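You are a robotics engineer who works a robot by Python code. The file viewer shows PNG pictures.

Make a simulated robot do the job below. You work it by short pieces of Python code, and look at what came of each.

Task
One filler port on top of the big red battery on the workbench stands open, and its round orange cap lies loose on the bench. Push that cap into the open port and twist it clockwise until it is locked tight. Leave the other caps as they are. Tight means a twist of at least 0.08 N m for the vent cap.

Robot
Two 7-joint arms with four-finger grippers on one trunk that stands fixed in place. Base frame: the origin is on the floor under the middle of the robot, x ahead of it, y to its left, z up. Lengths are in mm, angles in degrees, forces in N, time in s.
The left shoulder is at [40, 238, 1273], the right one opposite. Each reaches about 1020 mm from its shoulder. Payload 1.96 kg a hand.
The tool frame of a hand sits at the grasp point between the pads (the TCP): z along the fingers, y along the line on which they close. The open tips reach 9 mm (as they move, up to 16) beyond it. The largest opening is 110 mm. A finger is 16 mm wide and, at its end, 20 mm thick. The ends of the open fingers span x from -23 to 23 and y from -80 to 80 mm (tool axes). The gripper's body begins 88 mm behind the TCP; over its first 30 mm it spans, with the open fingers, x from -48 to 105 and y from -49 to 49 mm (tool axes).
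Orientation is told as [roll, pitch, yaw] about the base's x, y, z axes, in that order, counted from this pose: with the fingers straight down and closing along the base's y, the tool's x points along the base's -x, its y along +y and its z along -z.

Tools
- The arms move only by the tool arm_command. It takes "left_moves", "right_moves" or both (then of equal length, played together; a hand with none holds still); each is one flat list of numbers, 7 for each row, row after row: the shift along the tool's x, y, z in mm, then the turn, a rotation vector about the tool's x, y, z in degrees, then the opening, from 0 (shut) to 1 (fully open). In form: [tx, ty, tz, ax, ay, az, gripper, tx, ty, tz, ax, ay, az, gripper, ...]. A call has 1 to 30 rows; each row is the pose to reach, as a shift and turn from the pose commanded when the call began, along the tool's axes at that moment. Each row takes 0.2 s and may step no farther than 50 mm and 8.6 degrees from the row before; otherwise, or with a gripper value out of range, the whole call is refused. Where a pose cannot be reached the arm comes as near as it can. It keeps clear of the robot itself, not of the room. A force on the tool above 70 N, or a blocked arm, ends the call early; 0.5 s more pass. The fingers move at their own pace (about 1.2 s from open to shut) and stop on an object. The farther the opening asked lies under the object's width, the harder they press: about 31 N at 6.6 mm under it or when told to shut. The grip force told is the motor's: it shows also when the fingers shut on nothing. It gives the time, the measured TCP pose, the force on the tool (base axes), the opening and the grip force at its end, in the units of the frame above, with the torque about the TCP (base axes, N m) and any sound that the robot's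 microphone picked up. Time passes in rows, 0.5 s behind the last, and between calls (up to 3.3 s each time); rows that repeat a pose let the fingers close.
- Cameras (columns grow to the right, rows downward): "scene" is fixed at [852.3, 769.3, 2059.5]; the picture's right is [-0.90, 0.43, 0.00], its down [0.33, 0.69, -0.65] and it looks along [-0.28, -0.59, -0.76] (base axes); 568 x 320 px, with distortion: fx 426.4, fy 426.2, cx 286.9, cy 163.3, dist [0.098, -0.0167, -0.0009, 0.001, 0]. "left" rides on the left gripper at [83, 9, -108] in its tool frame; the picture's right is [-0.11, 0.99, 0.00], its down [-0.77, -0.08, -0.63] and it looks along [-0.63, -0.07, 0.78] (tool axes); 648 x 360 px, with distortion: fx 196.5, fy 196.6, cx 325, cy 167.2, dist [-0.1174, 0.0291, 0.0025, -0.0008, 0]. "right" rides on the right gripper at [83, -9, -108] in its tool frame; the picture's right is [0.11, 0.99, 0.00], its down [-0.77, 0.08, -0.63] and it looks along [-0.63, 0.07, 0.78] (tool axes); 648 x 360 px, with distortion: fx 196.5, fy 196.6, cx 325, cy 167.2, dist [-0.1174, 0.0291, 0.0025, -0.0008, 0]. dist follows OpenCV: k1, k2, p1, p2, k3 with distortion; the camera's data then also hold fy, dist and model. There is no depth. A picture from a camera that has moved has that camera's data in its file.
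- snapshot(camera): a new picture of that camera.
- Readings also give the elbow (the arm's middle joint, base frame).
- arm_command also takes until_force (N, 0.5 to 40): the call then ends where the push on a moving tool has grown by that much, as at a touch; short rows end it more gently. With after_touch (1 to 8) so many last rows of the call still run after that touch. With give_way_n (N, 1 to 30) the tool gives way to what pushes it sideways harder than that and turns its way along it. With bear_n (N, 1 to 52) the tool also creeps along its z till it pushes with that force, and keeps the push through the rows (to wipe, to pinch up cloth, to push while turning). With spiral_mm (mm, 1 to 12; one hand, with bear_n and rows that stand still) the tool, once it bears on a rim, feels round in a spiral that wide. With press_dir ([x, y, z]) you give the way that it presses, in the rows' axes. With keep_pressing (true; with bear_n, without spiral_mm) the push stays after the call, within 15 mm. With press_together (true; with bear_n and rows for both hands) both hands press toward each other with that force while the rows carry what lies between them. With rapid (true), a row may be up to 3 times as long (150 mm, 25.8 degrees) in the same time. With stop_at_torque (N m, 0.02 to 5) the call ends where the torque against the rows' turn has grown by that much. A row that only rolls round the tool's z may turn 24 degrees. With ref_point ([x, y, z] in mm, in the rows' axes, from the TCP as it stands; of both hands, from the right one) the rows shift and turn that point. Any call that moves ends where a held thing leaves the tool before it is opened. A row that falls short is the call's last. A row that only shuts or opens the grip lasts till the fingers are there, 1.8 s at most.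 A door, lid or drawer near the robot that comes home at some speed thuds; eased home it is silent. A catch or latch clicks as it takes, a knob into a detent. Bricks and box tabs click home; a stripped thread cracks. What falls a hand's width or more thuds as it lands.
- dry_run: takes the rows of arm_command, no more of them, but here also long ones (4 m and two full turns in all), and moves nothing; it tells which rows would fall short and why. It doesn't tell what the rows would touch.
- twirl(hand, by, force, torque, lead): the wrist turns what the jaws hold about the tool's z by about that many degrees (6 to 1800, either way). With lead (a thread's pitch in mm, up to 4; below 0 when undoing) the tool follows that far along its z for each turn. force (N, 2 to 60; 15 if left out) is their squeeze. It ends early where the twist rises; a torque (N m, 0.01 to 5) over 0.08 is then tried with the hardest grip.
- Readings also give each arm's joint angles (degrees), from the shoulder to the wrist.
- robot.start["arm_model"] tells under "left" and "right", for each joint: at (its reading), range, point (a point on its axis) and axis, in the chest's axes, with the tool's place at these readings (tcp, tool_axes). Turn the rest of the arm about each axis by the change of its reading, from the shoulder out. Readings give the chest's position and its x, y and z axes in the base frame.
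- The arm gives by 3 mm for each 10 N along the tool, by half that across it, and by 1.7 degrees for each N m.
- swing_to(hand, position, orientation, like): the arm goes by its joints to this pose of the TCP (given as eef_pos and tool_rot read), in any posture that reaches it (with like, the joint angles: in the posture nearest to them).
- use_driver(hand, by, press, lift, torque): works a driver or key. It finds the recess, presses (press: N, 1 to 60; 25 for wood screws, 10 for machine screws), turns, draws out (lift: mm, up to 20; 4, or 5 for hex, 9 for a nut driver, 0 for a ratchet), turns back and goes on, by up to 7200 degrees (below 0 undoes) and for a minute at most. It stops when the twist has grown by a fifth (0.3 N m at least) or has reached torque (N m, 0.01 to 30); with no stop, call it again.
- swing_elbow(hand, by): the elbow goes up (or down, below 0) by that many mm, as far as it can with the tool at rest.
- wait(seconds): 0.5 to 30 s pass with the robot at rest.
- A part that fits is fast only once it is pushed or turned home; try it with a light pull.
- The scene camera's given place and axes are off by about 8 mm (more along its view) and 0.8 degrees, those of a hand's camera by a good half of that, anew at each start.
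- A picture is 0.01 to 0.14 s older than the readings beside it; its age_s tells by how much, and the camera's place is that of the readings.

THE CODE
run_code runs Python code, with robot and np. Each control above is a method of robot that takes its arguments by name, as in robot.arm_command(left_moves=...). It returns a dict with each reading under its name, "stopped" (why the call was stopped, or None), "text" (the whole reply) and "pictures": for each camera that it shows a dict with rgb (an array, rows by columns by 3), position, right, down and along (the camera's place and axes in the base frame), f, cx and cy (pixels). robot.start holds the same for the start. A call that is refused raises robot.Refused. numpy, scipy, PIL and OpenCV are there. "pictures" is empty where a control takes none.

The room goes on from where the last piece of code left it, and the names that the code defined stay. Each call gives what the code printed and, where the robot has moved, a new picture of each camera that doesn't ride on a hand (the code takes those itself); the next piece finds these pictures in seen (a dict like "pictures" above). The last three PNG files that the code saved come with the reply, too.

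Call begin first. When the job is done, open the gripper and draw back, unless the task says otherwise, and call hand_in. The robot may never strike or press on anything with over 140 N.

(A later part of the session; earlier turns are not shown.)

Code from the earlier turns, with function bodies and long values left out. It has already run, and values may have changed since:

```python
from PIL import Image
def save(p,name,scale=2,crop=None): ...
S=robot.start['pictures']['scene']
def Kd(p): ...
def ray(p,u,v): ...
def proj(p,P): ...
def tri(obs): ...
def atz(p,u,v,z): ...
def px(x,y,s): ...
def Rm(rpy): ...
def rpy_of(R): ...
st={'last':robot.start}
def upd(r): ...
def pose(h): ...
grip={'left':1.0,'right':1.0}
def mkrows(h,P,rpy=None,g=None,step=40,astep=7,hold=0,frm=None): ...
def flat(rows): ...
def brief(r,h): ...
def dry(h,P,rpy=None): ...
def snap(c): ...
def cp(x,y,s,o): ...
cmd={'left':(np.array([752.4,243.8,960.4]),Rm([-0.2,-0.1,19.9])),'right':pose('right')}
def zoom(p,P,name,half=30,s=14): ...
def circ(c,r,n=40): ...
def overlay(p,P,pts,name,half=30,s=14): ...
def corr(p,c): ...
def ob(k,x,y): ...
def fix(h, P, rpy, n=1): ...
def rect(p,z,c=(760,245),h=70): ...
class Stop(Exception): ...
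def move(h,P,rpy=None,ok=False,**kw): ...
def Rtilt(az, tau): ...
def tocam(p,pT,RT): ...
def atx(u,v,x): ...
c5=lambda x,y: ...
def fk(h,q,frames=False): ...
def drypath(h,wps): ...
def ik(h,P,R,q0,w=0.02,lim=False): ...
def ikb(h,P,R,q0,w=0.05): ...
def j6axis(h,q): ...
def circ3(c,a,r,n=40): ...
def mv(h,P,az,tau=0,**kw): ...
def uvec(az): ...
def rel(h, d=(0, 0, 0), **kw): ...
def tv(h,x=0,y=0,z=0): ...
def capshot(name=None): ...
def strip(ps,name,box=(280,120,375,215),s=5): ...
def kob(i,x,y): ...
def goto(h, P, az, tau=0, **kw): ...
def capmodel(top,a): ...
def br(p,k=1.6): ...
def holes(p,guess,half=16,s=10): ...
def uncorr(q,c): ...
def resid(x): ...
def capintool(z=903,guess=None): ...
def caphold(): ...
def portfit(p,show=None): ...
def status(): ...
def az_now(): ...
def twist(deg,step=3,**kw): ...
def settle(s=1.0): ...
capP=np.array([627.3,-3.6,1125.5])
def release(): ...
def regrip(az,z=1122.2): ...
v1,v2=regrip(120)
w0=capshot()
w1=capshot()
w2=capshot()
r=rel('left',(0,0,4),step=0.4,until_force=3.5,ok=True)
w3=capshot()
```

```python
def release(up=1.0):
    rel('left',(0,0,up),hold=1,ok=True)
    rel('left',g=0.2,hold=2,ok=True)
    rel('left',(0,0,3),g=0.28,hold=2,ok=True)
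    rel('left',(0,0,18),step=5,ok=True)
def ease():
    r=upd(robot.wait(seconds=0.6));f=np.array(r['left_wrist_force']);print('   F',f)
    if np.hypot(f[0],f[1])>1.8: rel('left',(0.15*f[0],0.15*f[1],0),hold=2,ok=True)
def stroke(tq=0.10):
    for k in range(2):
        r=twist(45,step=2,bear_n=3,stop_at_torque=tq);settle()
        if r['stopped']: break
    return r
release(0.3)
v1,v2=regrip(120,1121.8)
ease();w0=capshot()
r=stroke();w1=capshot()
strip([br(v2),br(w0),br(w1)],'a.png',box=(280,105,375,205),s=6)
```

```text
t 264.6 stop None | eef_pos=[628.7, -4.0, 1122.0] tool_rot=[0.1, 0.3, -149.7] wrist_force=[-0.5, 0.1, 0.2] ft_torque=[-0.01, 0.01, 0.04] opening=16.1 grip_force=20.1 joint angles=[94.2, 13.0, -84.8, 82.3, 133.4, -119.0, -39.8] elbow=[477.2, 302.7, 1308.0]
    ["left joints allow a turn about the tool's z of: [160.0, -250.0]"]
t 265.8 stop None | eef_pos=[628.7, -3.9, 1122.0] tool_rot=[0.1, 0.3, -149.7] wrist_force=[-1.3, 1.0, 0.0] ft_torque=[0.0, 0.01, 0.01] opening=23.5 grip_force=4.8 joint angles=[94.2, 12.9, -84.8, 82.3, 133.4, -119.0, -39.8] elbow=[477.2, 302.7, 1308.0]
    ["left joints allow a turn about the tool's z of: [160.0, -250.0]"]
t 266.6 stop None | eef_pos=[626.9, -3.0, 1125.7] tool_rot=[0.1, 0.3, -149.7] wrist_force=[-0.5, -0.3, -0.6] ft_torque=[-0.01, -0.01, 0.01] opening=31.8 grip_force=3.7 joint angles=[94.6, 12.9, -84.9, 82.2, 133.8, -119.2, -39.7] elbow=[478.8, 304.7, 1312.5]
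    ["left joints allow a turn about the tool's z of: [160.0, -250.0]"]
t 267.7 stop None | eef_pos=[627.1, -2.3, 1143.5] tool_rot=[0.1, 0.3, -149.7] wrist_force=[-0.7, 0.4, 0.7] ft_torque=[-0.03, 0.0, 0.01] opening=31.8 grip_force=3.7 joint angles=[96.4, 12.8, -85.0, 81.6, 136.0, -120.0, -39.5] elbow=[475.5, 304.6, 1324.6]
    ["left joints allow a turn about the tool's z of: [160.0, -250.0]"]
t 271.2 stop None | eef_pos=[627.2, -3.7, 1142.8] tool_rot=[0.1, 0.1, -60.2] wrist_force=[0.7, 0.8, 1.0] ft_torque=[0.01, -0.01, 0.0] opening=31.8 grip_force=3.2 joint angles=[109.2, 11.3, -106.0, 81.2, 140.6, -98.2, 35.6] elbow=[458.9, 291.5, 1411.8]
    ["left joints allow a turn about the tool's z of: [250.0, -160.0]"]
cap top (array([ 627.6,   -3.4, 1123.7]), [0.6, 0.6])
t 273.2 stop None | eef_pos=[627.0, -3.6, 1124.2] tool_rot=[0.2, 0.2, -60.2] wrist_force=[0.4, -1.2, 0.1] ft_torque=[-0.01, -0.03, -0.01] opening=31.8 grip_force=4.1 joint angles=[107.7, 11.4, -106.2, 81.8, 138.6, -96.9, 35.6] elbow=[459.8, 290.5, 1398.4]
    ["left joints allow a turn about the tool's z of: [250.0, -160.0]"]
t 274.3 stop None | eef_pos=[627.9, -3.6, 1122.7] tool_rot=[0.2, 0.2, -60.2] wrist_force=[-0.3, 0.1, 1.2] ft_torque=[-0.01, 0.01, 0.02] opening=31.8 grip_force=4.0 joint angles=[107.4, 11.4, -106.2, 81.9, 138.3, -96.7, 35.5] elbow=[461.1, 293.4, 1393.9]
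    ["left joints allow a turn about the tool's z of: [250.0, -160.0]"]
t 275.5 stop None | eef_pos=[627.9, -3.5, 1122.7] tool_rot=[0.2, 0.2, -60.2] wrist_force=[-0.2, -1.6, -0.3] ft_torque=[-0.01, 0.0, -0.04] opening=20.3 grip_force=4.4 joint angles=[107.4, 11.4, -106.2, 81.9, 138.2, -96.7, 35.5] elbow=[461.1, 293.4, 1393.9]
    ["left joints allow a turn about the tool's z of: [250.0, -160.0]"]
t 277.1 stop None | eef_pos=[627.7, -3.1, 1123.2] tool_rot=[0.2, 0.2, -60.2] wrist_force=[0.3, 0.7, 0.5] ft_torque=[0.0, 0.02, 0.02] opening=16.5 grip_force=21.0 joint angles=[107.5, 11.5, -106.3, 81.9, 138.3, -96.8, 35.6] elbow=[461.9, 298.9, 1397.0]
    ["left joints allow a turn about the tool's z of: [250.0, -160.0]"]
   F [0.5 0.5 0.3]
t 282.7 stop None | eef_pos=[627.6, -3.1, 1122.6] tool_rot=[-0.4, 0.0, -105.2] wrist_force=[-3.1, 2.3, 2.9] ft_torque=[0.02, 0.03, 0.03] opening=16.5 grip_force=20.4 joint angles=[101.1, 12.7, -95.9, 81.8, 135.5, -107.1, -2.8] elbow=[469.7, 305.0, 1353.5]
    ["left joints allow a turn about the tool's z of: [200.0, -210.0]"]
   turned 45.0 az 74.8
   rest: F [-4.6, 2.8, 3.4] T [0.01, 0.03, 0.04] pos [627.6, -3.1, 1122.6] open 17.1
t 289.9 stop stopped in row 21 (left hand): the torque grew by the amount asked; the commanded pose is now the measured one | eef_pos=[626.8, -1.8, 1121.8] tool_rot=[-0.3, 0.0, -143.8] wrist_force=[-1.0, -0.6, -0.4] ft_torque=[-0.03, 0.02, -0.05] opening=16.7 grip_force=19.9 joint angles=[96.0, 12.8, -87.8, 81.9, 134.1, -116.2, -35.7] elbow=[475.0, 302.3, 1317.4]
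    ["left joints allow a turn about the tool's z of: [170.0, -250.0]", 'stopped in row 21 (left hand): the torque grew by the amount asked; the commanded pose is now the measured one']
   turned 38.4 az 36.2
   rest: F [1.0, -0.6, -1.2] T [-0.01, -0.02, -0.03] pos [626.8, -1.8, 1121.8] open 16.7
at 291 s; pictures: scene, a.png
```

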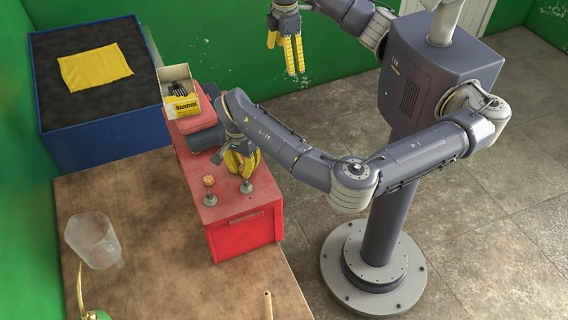

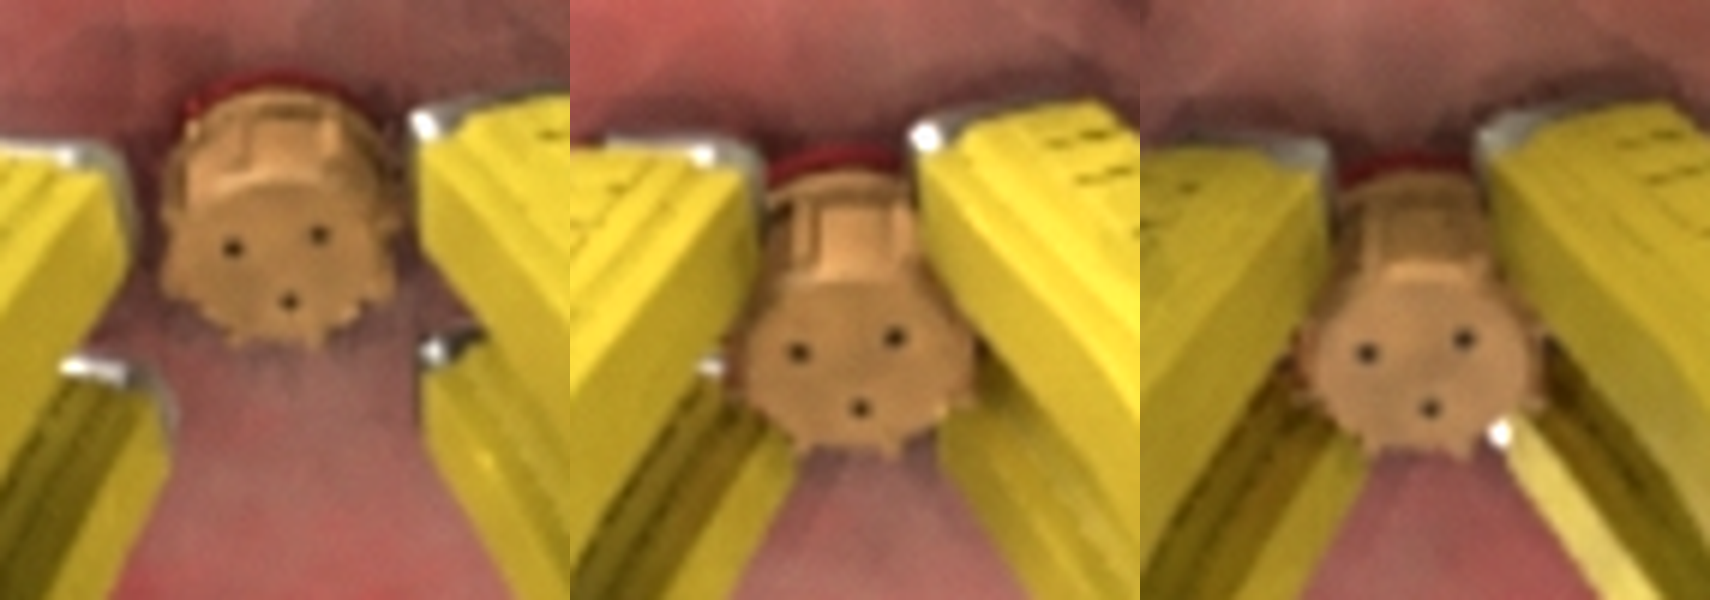

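```python
def tq(n=5):
    T=[];Fs=[]
    for i in range(n):
        r=upd(robot.wait(seconds=0.5));T.append(r['left_ft_torque']);Fs.append(r['left_wrist_force'])
        ex=[l for l in r['text'].split('\n') if not l.startswith(('left','right','t:','chest'))]
        if ex: print(ex)
    return np.mean(T,0),np.mean(Fs,0)
T0,F0=tq();print('start',T0.round(3),F0.round(1),round(az_now(),1))
for k in range(10):
    r=upd(robot.arm_command(left_moves=flat([[0,0,0,0,0,0.5,grip['left']],[0,0,0,0,0,1.0,grip['left']]]),stop_at_torque=0.15))
    ex=[l for l in r['text'].split('\n') if not l.startswith(('left','right','t:','chest'))]
    T,Fm=tq(4);print(k,'az',round(az_now(),1),'T',T.round(3),'F',Fm.round(1),'z',st['last']['left_eef_pos'][2],ex)
    if T[2]>0.13 or r['stopped']: break
w2=capshot()
strip([br(w1),br(w2)],'a.png',box=(280,115,375,210),s=7)
```

```text
start [ 0.004 -0.014 -0.032] [-0.1  0.4  0.3] 36.2
0 az 35.6 T [-0.008  0.008  0.09 ] F [0.1 0.1 0.1] z 1121.8 []
1 az 34.7 T [ 0.    -0.018  0.12 ] F [-0.4 -0.1 -0. ] z 1121.8 []
2 az 33.7 T [-0.015  0.005  0.115] F [ 0.2 -0.1 -0.1] z 1121.8 []
3 az 32.9 T [-0.005 -0.015  0.135] F [0.  0.  0.2] z 1121.8 []
at 304 s; pictures: scene, a.png
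```

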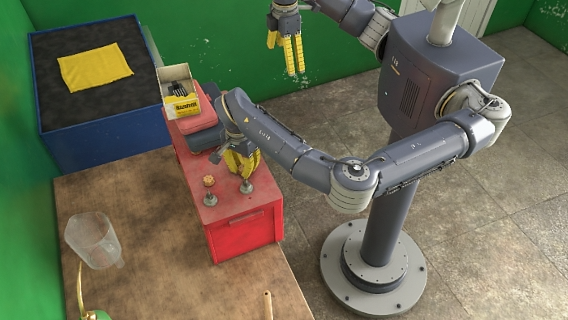

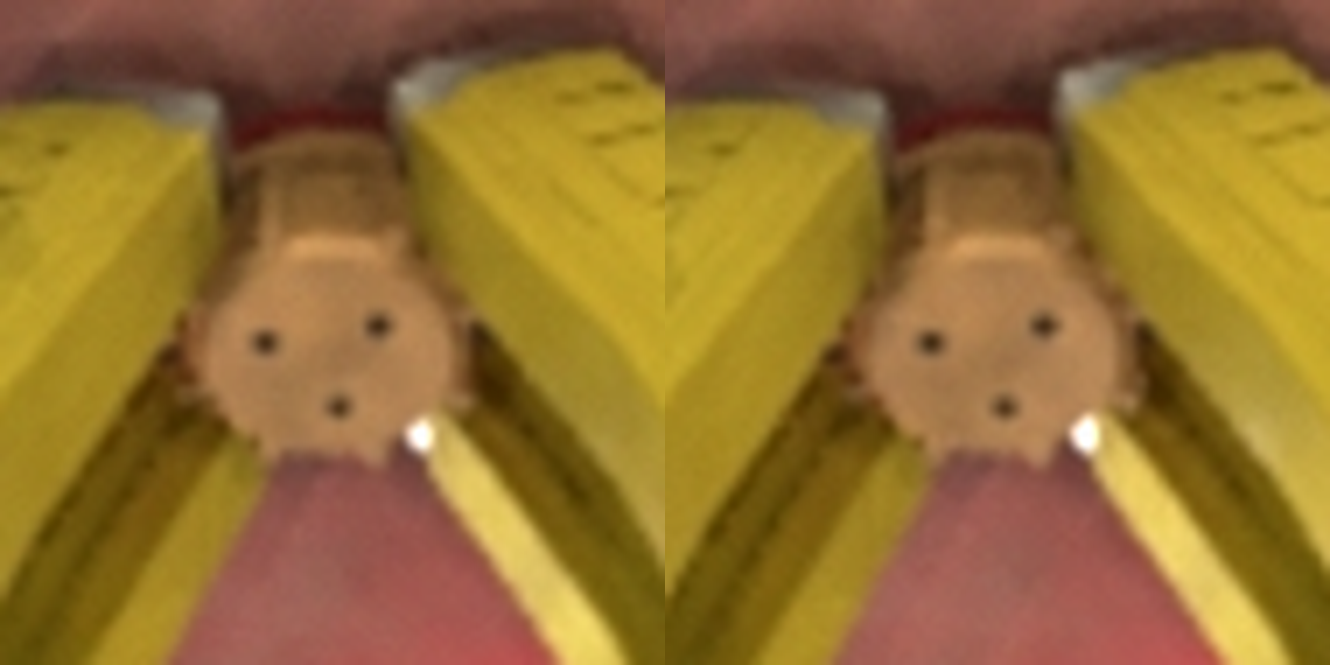

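```python
for k in range(2):
    r=upd(robot.arm_command(left_moves=flat([[0,0,0,0,0,0.5,grip['left']],[0,0,0,0,0,1.0,grip['left']]]),stop_at_torque=0.1))
    ex=[l for l in r['text'].split('\n') if not l.startswith(('left','right','t:','chest'))]
    T,Fm=tq(6);print(k,'az',round(az_now(),1),'T',T.round(3),'F',Fm.round(1),'z',st['last']['left_eef_pos'][2],ex)
    if T[2]>0.155 or r['stopped']: break
w3=capshot()
strip([br(w2),br(w3)],'a.png',box=(280,115,375,210),s=7)
```

```text
0 az 31.9 T [ 0.002 -0.015  0.132] F [-0.4  0.4  2.5] z 1121.7 []
1 az 30.7 T [-0.002  0.003  0.143] F [ 0.1 -0.4  0.6] z 1121.8 []
at 311 s; pictures: scene, a.png
```

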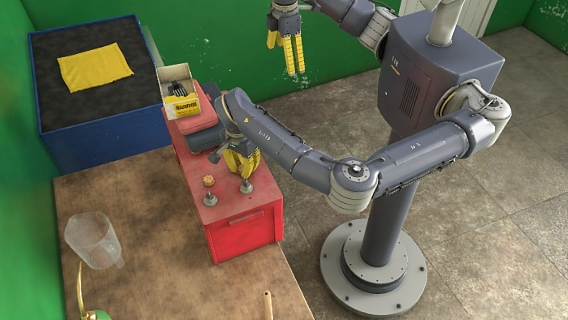

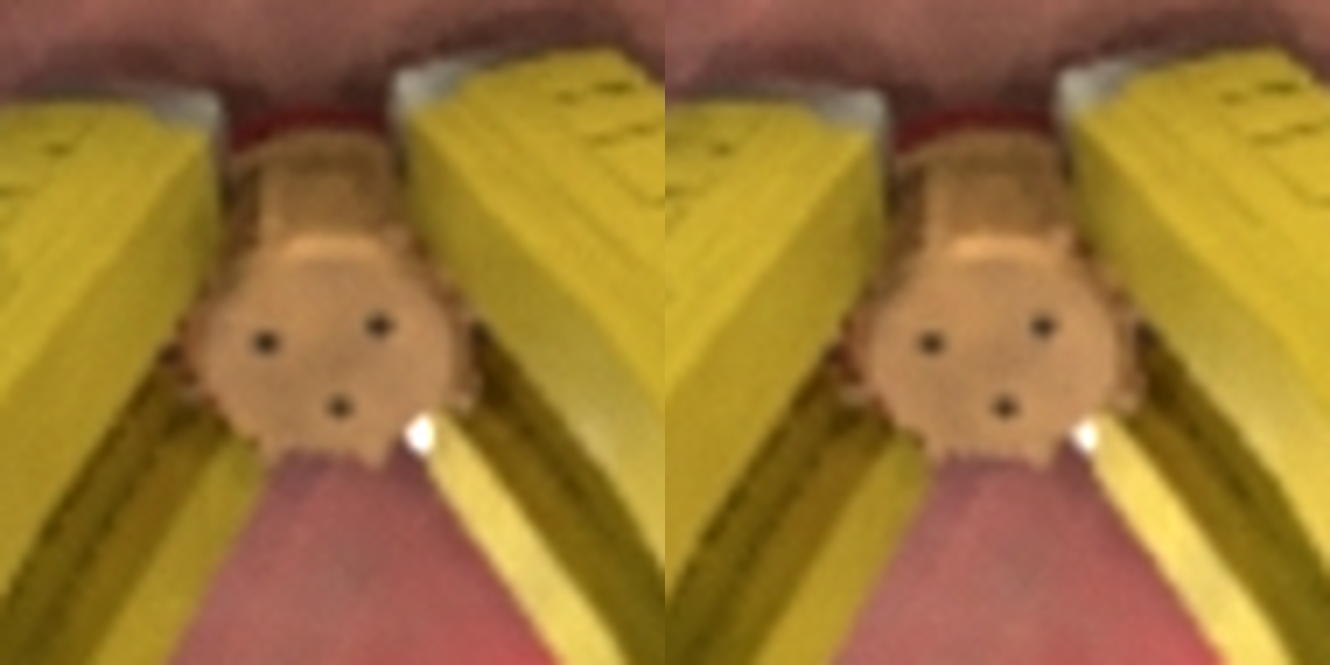

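```python
cmd['left']=pose('left')
rel('left',g=0.2,hold=3,ok=True)
rel('left',(0,0,3),g=0.28,hold=2,ok=True)
rel('left',(0,0,25),step=5,ok=True)
T,Fm=tq(6);print('free',T.round(3),Fm.round(1))
r=goto('left',[627,0,1190],73,g=0.7,step=10,hold=2)
f1=capshot()
r=mv('left',[675,5,1190],90,hold=2)
f2=capshot()
r=mv('left',[675,-20,1190],90,hold=2)
f3=capshot()
for name,P in dict(new=[627.3,-3.3,1123.5],old=[729.5,-6.1,1123.5]).items():
    ps=[f1,f2,f3] if name=='new' else [f2,f3]
    H=[holes(p,proj(p,P)[0],half=12,s=12) for p in ps];print(name,tri([(p,*h[0].mean(0)) for p,h in zip(ps,H)]))
save(f2,'l.png',5,(170,40,490,220))
```

```text
t 313.0 stop None | eef_pos=[626.8, -1.7, 1121.7] tool_rot=[-0.2, 0.2, -149.8] wrist_force=[0.5, -0.3, 0.0] ft_torque=[-0.02, 0.01, 0.02] opening=22.7 grip_force=4.1 joint angles=[95.3, 12.8, -86.6, 82.0, 133.9, -117.5, -40.7] elbow=[473.9, 303.4, 1312.5]
    ["left joints allow a turn about the tool's z of: [160.0, -250.0]"]
t 313.7 stop None | eef_pos=[626.6, -2.9, 1124.0] tool_rot=[-0.2, 0.2, -149.7] wrist_force=[-0.2, 0.7, 0.3] ft_torque=[0.0, 0.0, 0.04] opening=32.3 grip_force=3.9 joint angles=[95.6, 12.8, -86.6, 81.9, 134.3, -117.7, -40.6] elbow=[479.8, 303.7, 1318.6]
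    ["left joints allow a turn about the tool's z of: [160.0, -250.0]"]
t 315.3 stop None | eef_pos=[628.0, -3.3, 1149.5] tool_rot=[-0.2, 0.2, -149.8] wrist_force=[0.2, 0.7, -0.5] ft_torque=[-0.01, 0.02, 0.01] opening=32.3 grip_force=3.8 joint angles=[97.9, 12.5, -86.7, 80.8, 137.1, -118.9, -40.5] elbow=[474.1, 301.7, 1338.1]
    ["left joints allow a turn about the tool's z of: [160.0, -250.0]"]
free [ 0.007 -0.003 -0.005] [ 0.1  0.  -0. ]
t 320.3 stop None | eef_pos=[625.4, -0.4, 1190.4] tool_rot=[-0.1, -0.1, -106.6] wrist_force=[0.2, 0.2, -1.1] ft_torque=[0.01, 0.03, -0.03] opening=78.1 grip_force=2.0 joint angles=[108.0, 12.4, -96.9, 79.5, 143.7, -110.2, -4.9] elbow=[459.2, 302.8, 1409.6]
    ["left joints allow a turn about the tool's z of: [200.0, -200.0]"]
t 321.4 stop None | eef_pos=[674.6, 5.7, 1189.1] tool_rot=[-0.1, 0.1, -89.7] wrist_force=[0.4, -0.3, 0.1] ft_torque=[0.04, -0.01, 0.0] opening=78.1 grip_force=1.8 joint angles=[108.3, 9.1, -100.6, 67.8, 144.9, -109.6, 2.7] elbow=[463.4, 276.2, 1405.3]
    ["left joints allow a turn about the tool's z of: [210.0, -190.0]"]
t 322.5 stop None | eef_pos=[675.9, -20.9, 1189.4] tool_rot=[0.0, 0.1, -89.8] wrist_force=[0.5, 1.8, -0.4] ft_torque=[-0.01, 0.02, -0.02] opening=78.1 grip_force=2.2 joint angles=[108.1, 6.0, -100.4, 64.9, 145.3, -110.0, 3.0] elbow=[461.6, 253.3, 1406.9]
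    ["left joints allow a turn about the tool's z of: [210.0, -190.0]"]
new (array([ 6.2870e+02, -3.0000e-01,  1.1296e+03]), [0.5, 0.6, 1.0])
old (array([ 727. ,   -3.9, 1132.5]), [0.7, 0.7])
at 322 s; pictures: scene, l.png
```

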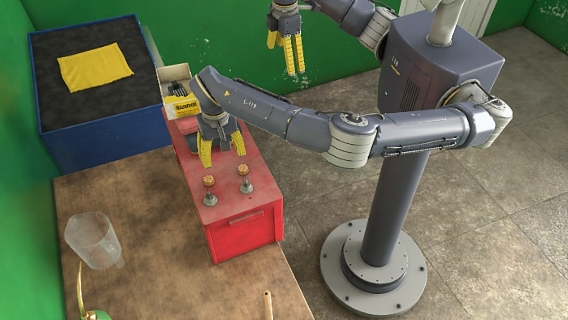

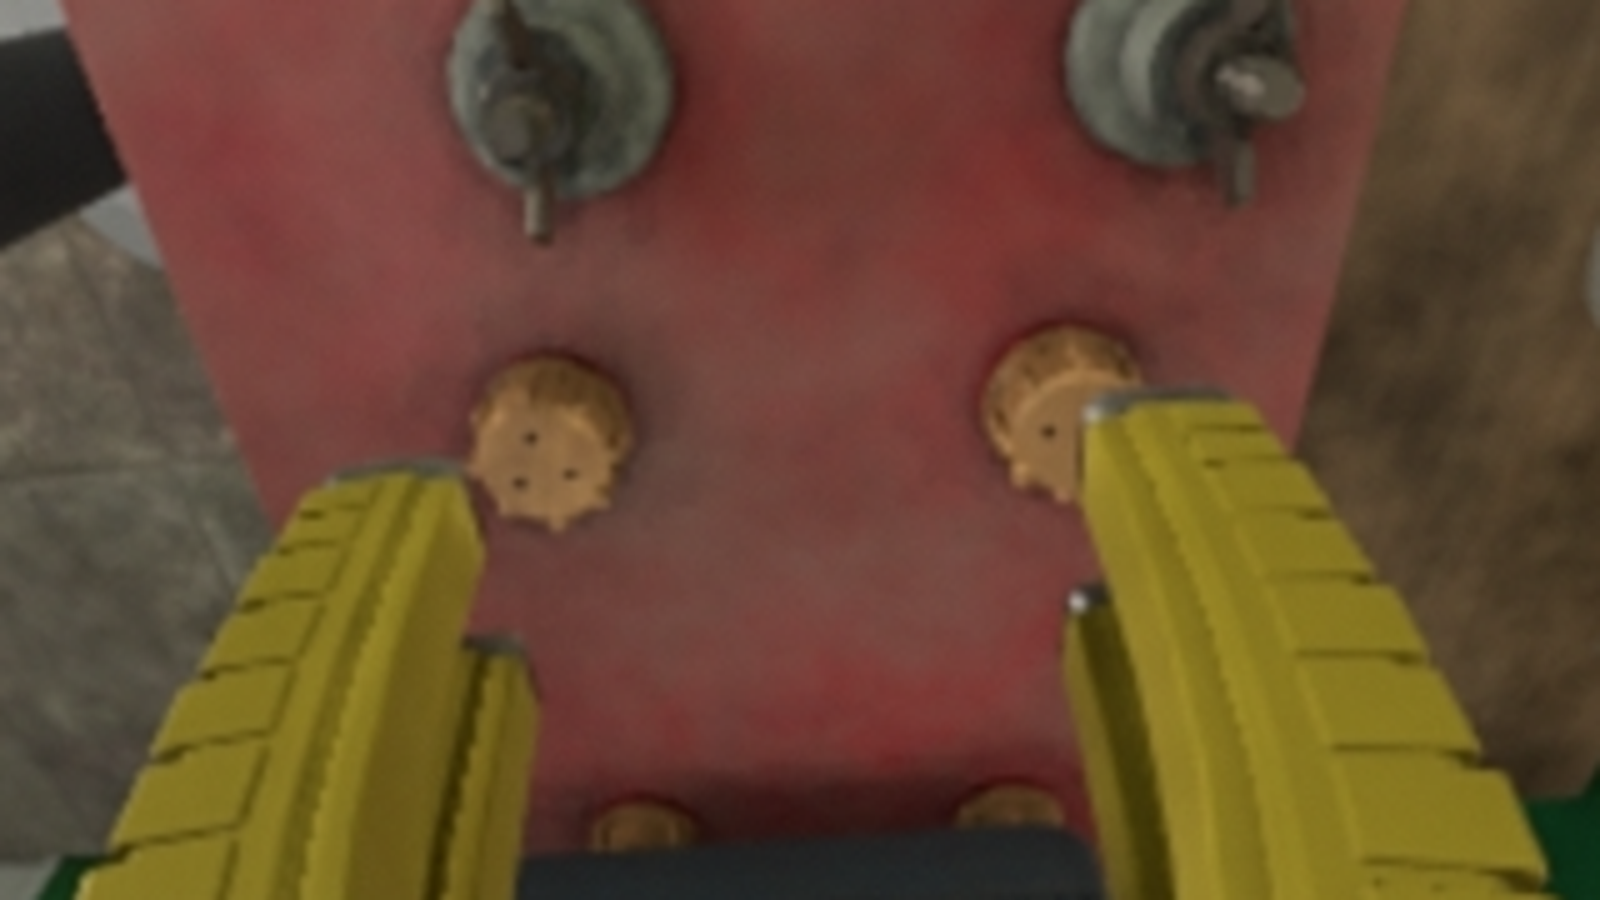

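```python
r=mv('left',[640,60,1240],90,g=1.0)
r=mv('left',[520,300,1280],90,hold=1)
cmd['right']=pose('right')
t=drypath('right',[([470,-90,1250],Rm([0,-30,10])),([495,-45,1150],Rm([0,-50,15]))]);print(t)
if 'every row' in t:
    r=move('right',[470,-90,1250],[0,-30,10],step=25,astep=5)
    r=move('right',[495,-45,1150],[0,-50,15],step=20,astep=5,hold=2)
    s1=snap('right');save(s1,'l.png')
    zoom(s1,[660,0,1118],'a.png',half=50,s=10)
```

```text
t 323.6 stop None | eef_pos=[638.8, 59.9, 1240.7] tool_rot=[0.1, 0.0, -89.8] wrist_force=[0.0, 0.2, 0.2] ft_torque=[0.01, 0.03, -0.02] opening=110.0 grip_force=0.0 joint angles=[114.0, 17.2, -100.4, 78.1, 149.6, -112.3, 6.2] elbow=[437.9, 337.7, 1443.7]
    ["left joints allow a turn about the tool's z of: [220.0, -190.0]"]
t 325.7 stop None | eef_pos=[518.6, 299.3, 1281.0] tool_rot=[0.0, -0.1, -89.9] wrist_force=[0.1, 0.6, -0.9] ft_torque=[-0.08, 0.02, -0.01] opening=110.0 grip_force=0.1 joint angles=[125.9, 49.8, -104.0, 104.7, 157.0, -120.8, 5.4] elbow=[295.6, 553.0, 1450.8]
    ["left joints allow a turn about the tool's z of: [190.0, -200.0]"]
every row is in reach
t 327.5 stop None | eef_pos=[469.2, -88.8, 1250.6] tool_rot=[0.2, -29.7, 9.8] wrist_force=[0.5, -0.2, 0.0] ft_torque=[-0.05, 0.02, 0.01] opening=110.1 grip_force=0.0 joint angles=[114.5, 33.1, -84.8, 133.0, -127.2, 109.0, -123.9] elbow=[395.5, -454.6, 1439.1]
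    ["right joints allow a turn about the tool's z of: [330.0, -60.0]"]
t 329.4 stop None | eef_pos=[492.6, -45.7, 1148.9] tool_rot=[0.2, -50.0, 14.9] wrist_force=[0.2, 0.1, -0.6] ft_torque=[-0.03, 0.04, 0.01] opening=110.1 grip_force=0.0 joint angles=[115.5, 23.8, -112.8, 143.7, -164.2, 96.2, -93.8] elbow=[421.3, -389.6, 1440.2]
    ["right joints allow a turn about the tool's z of: [270.0, -120.0]"]
a.png (268, 97)
at 329 s; pictures: scene, l.png, a.png
```

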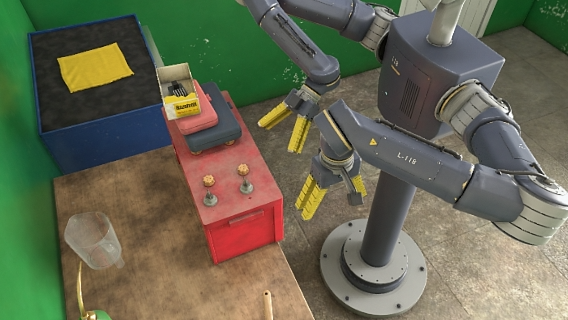

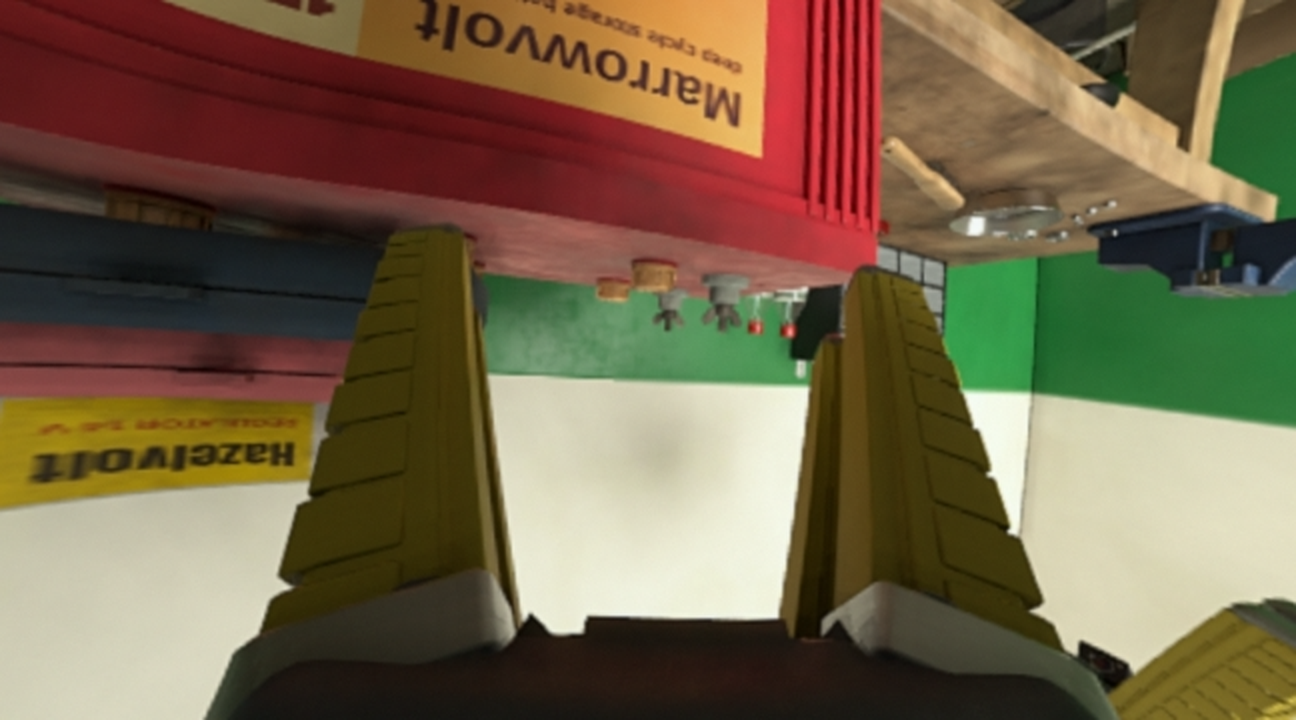

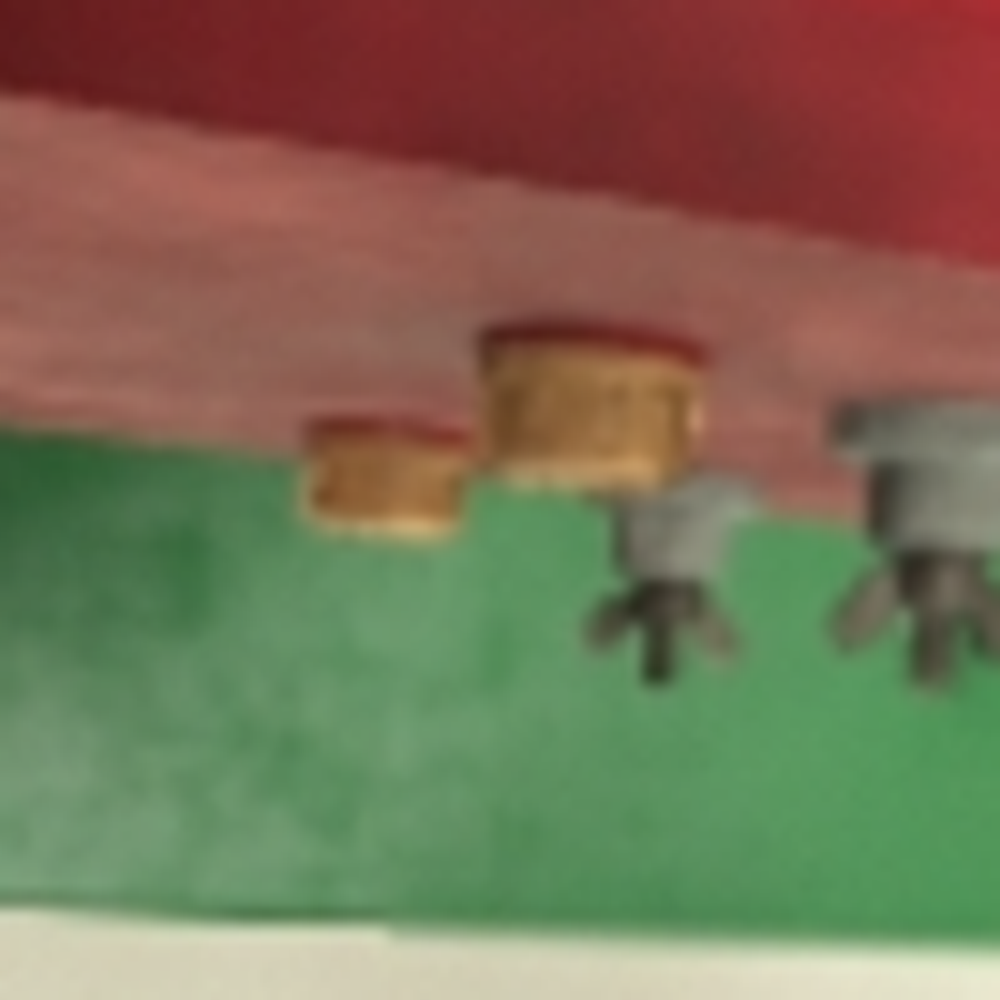

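```python
r=move('right',[470,-90,1250],[0,-30,10],step=25,astep=5)
r=move('right',[417,-160,1336],[0,0,0],step=25,astep=5,hold=1)
E=snap('scene')
a=Image.fromarray(S['rgb']).crop((20,0,340,320)).resize((800,800),Image.LANCZOS);b=Image.fromarray(E['rgb']).crop((20,0,340,320)).resize((800,800),Image.LANCZOS)
Image.fromarray(np.hstack([np.array(a),np.array(b)])).save('a.png')
```

```text
t 330.9 stop None | eef_pos=[469.1, -90.5, 1250.8] tool_rot=[0.2, -29.8, 10.1] wrist_force=[0.6, -0.8, 0.1] ft_torque=[-0.02, 0.0, 0.02] opening=110.1 grip_force=0.0 joint angles=[126.6, 33.0, -99.2, 133.1, -117.4, 91.9, -116.4] elbow=[357.7, -453.5, 1500.6]
    ["right joints allow a turn about the tool's z of: [330.0, -60.0]"]
t 332.8 stop None | eef_pos=[417.3, -160.7, 1335.9] tool_rot=[0.4, 0.1, 0.1] wrist_force=[0.2, 0.4, -0.5] ft_torque=[-0.03, -0.01, 0.0] opening=110.1 grip_force=0.1 joint angles=[134.1, 38.2, -98.6, 115.5, -87.9, 113.3, -141.7] elbow=[310.2, -487.3, 1520.7]
    ["right joints allow a turn about the tool's z of: [310.0, -30.0]"]
at 333 s; pictures: scene, a.png
```

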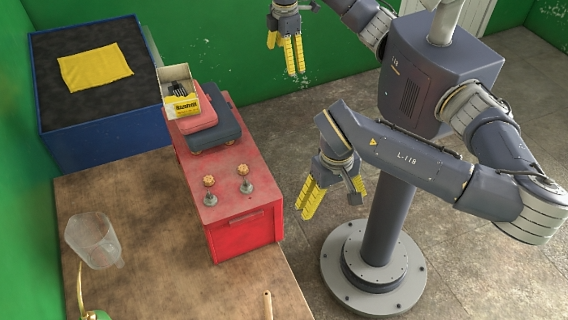

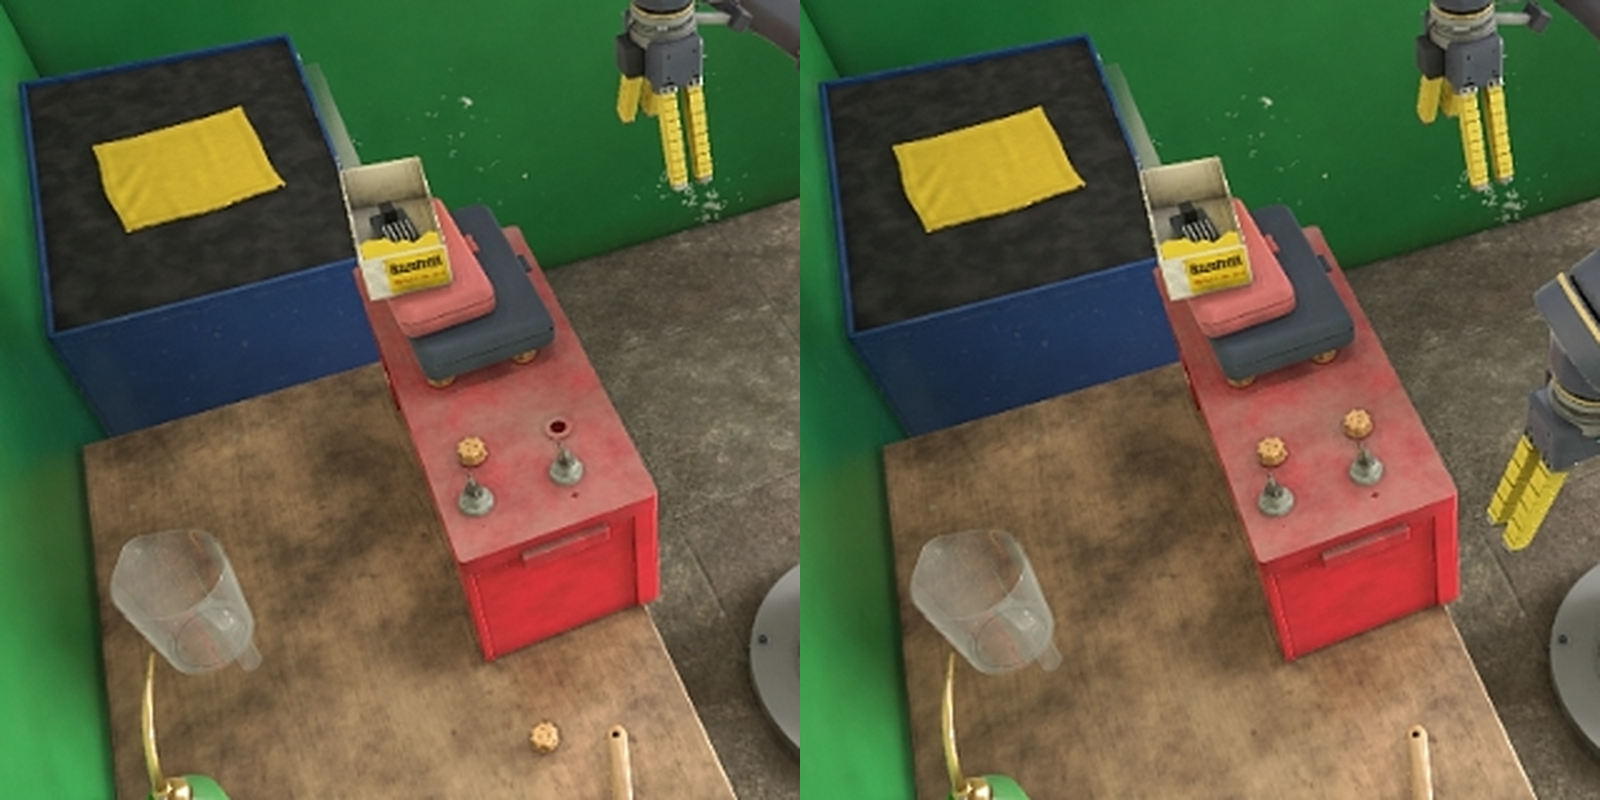

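Request:
hand_in()

```text
Handed in.
```

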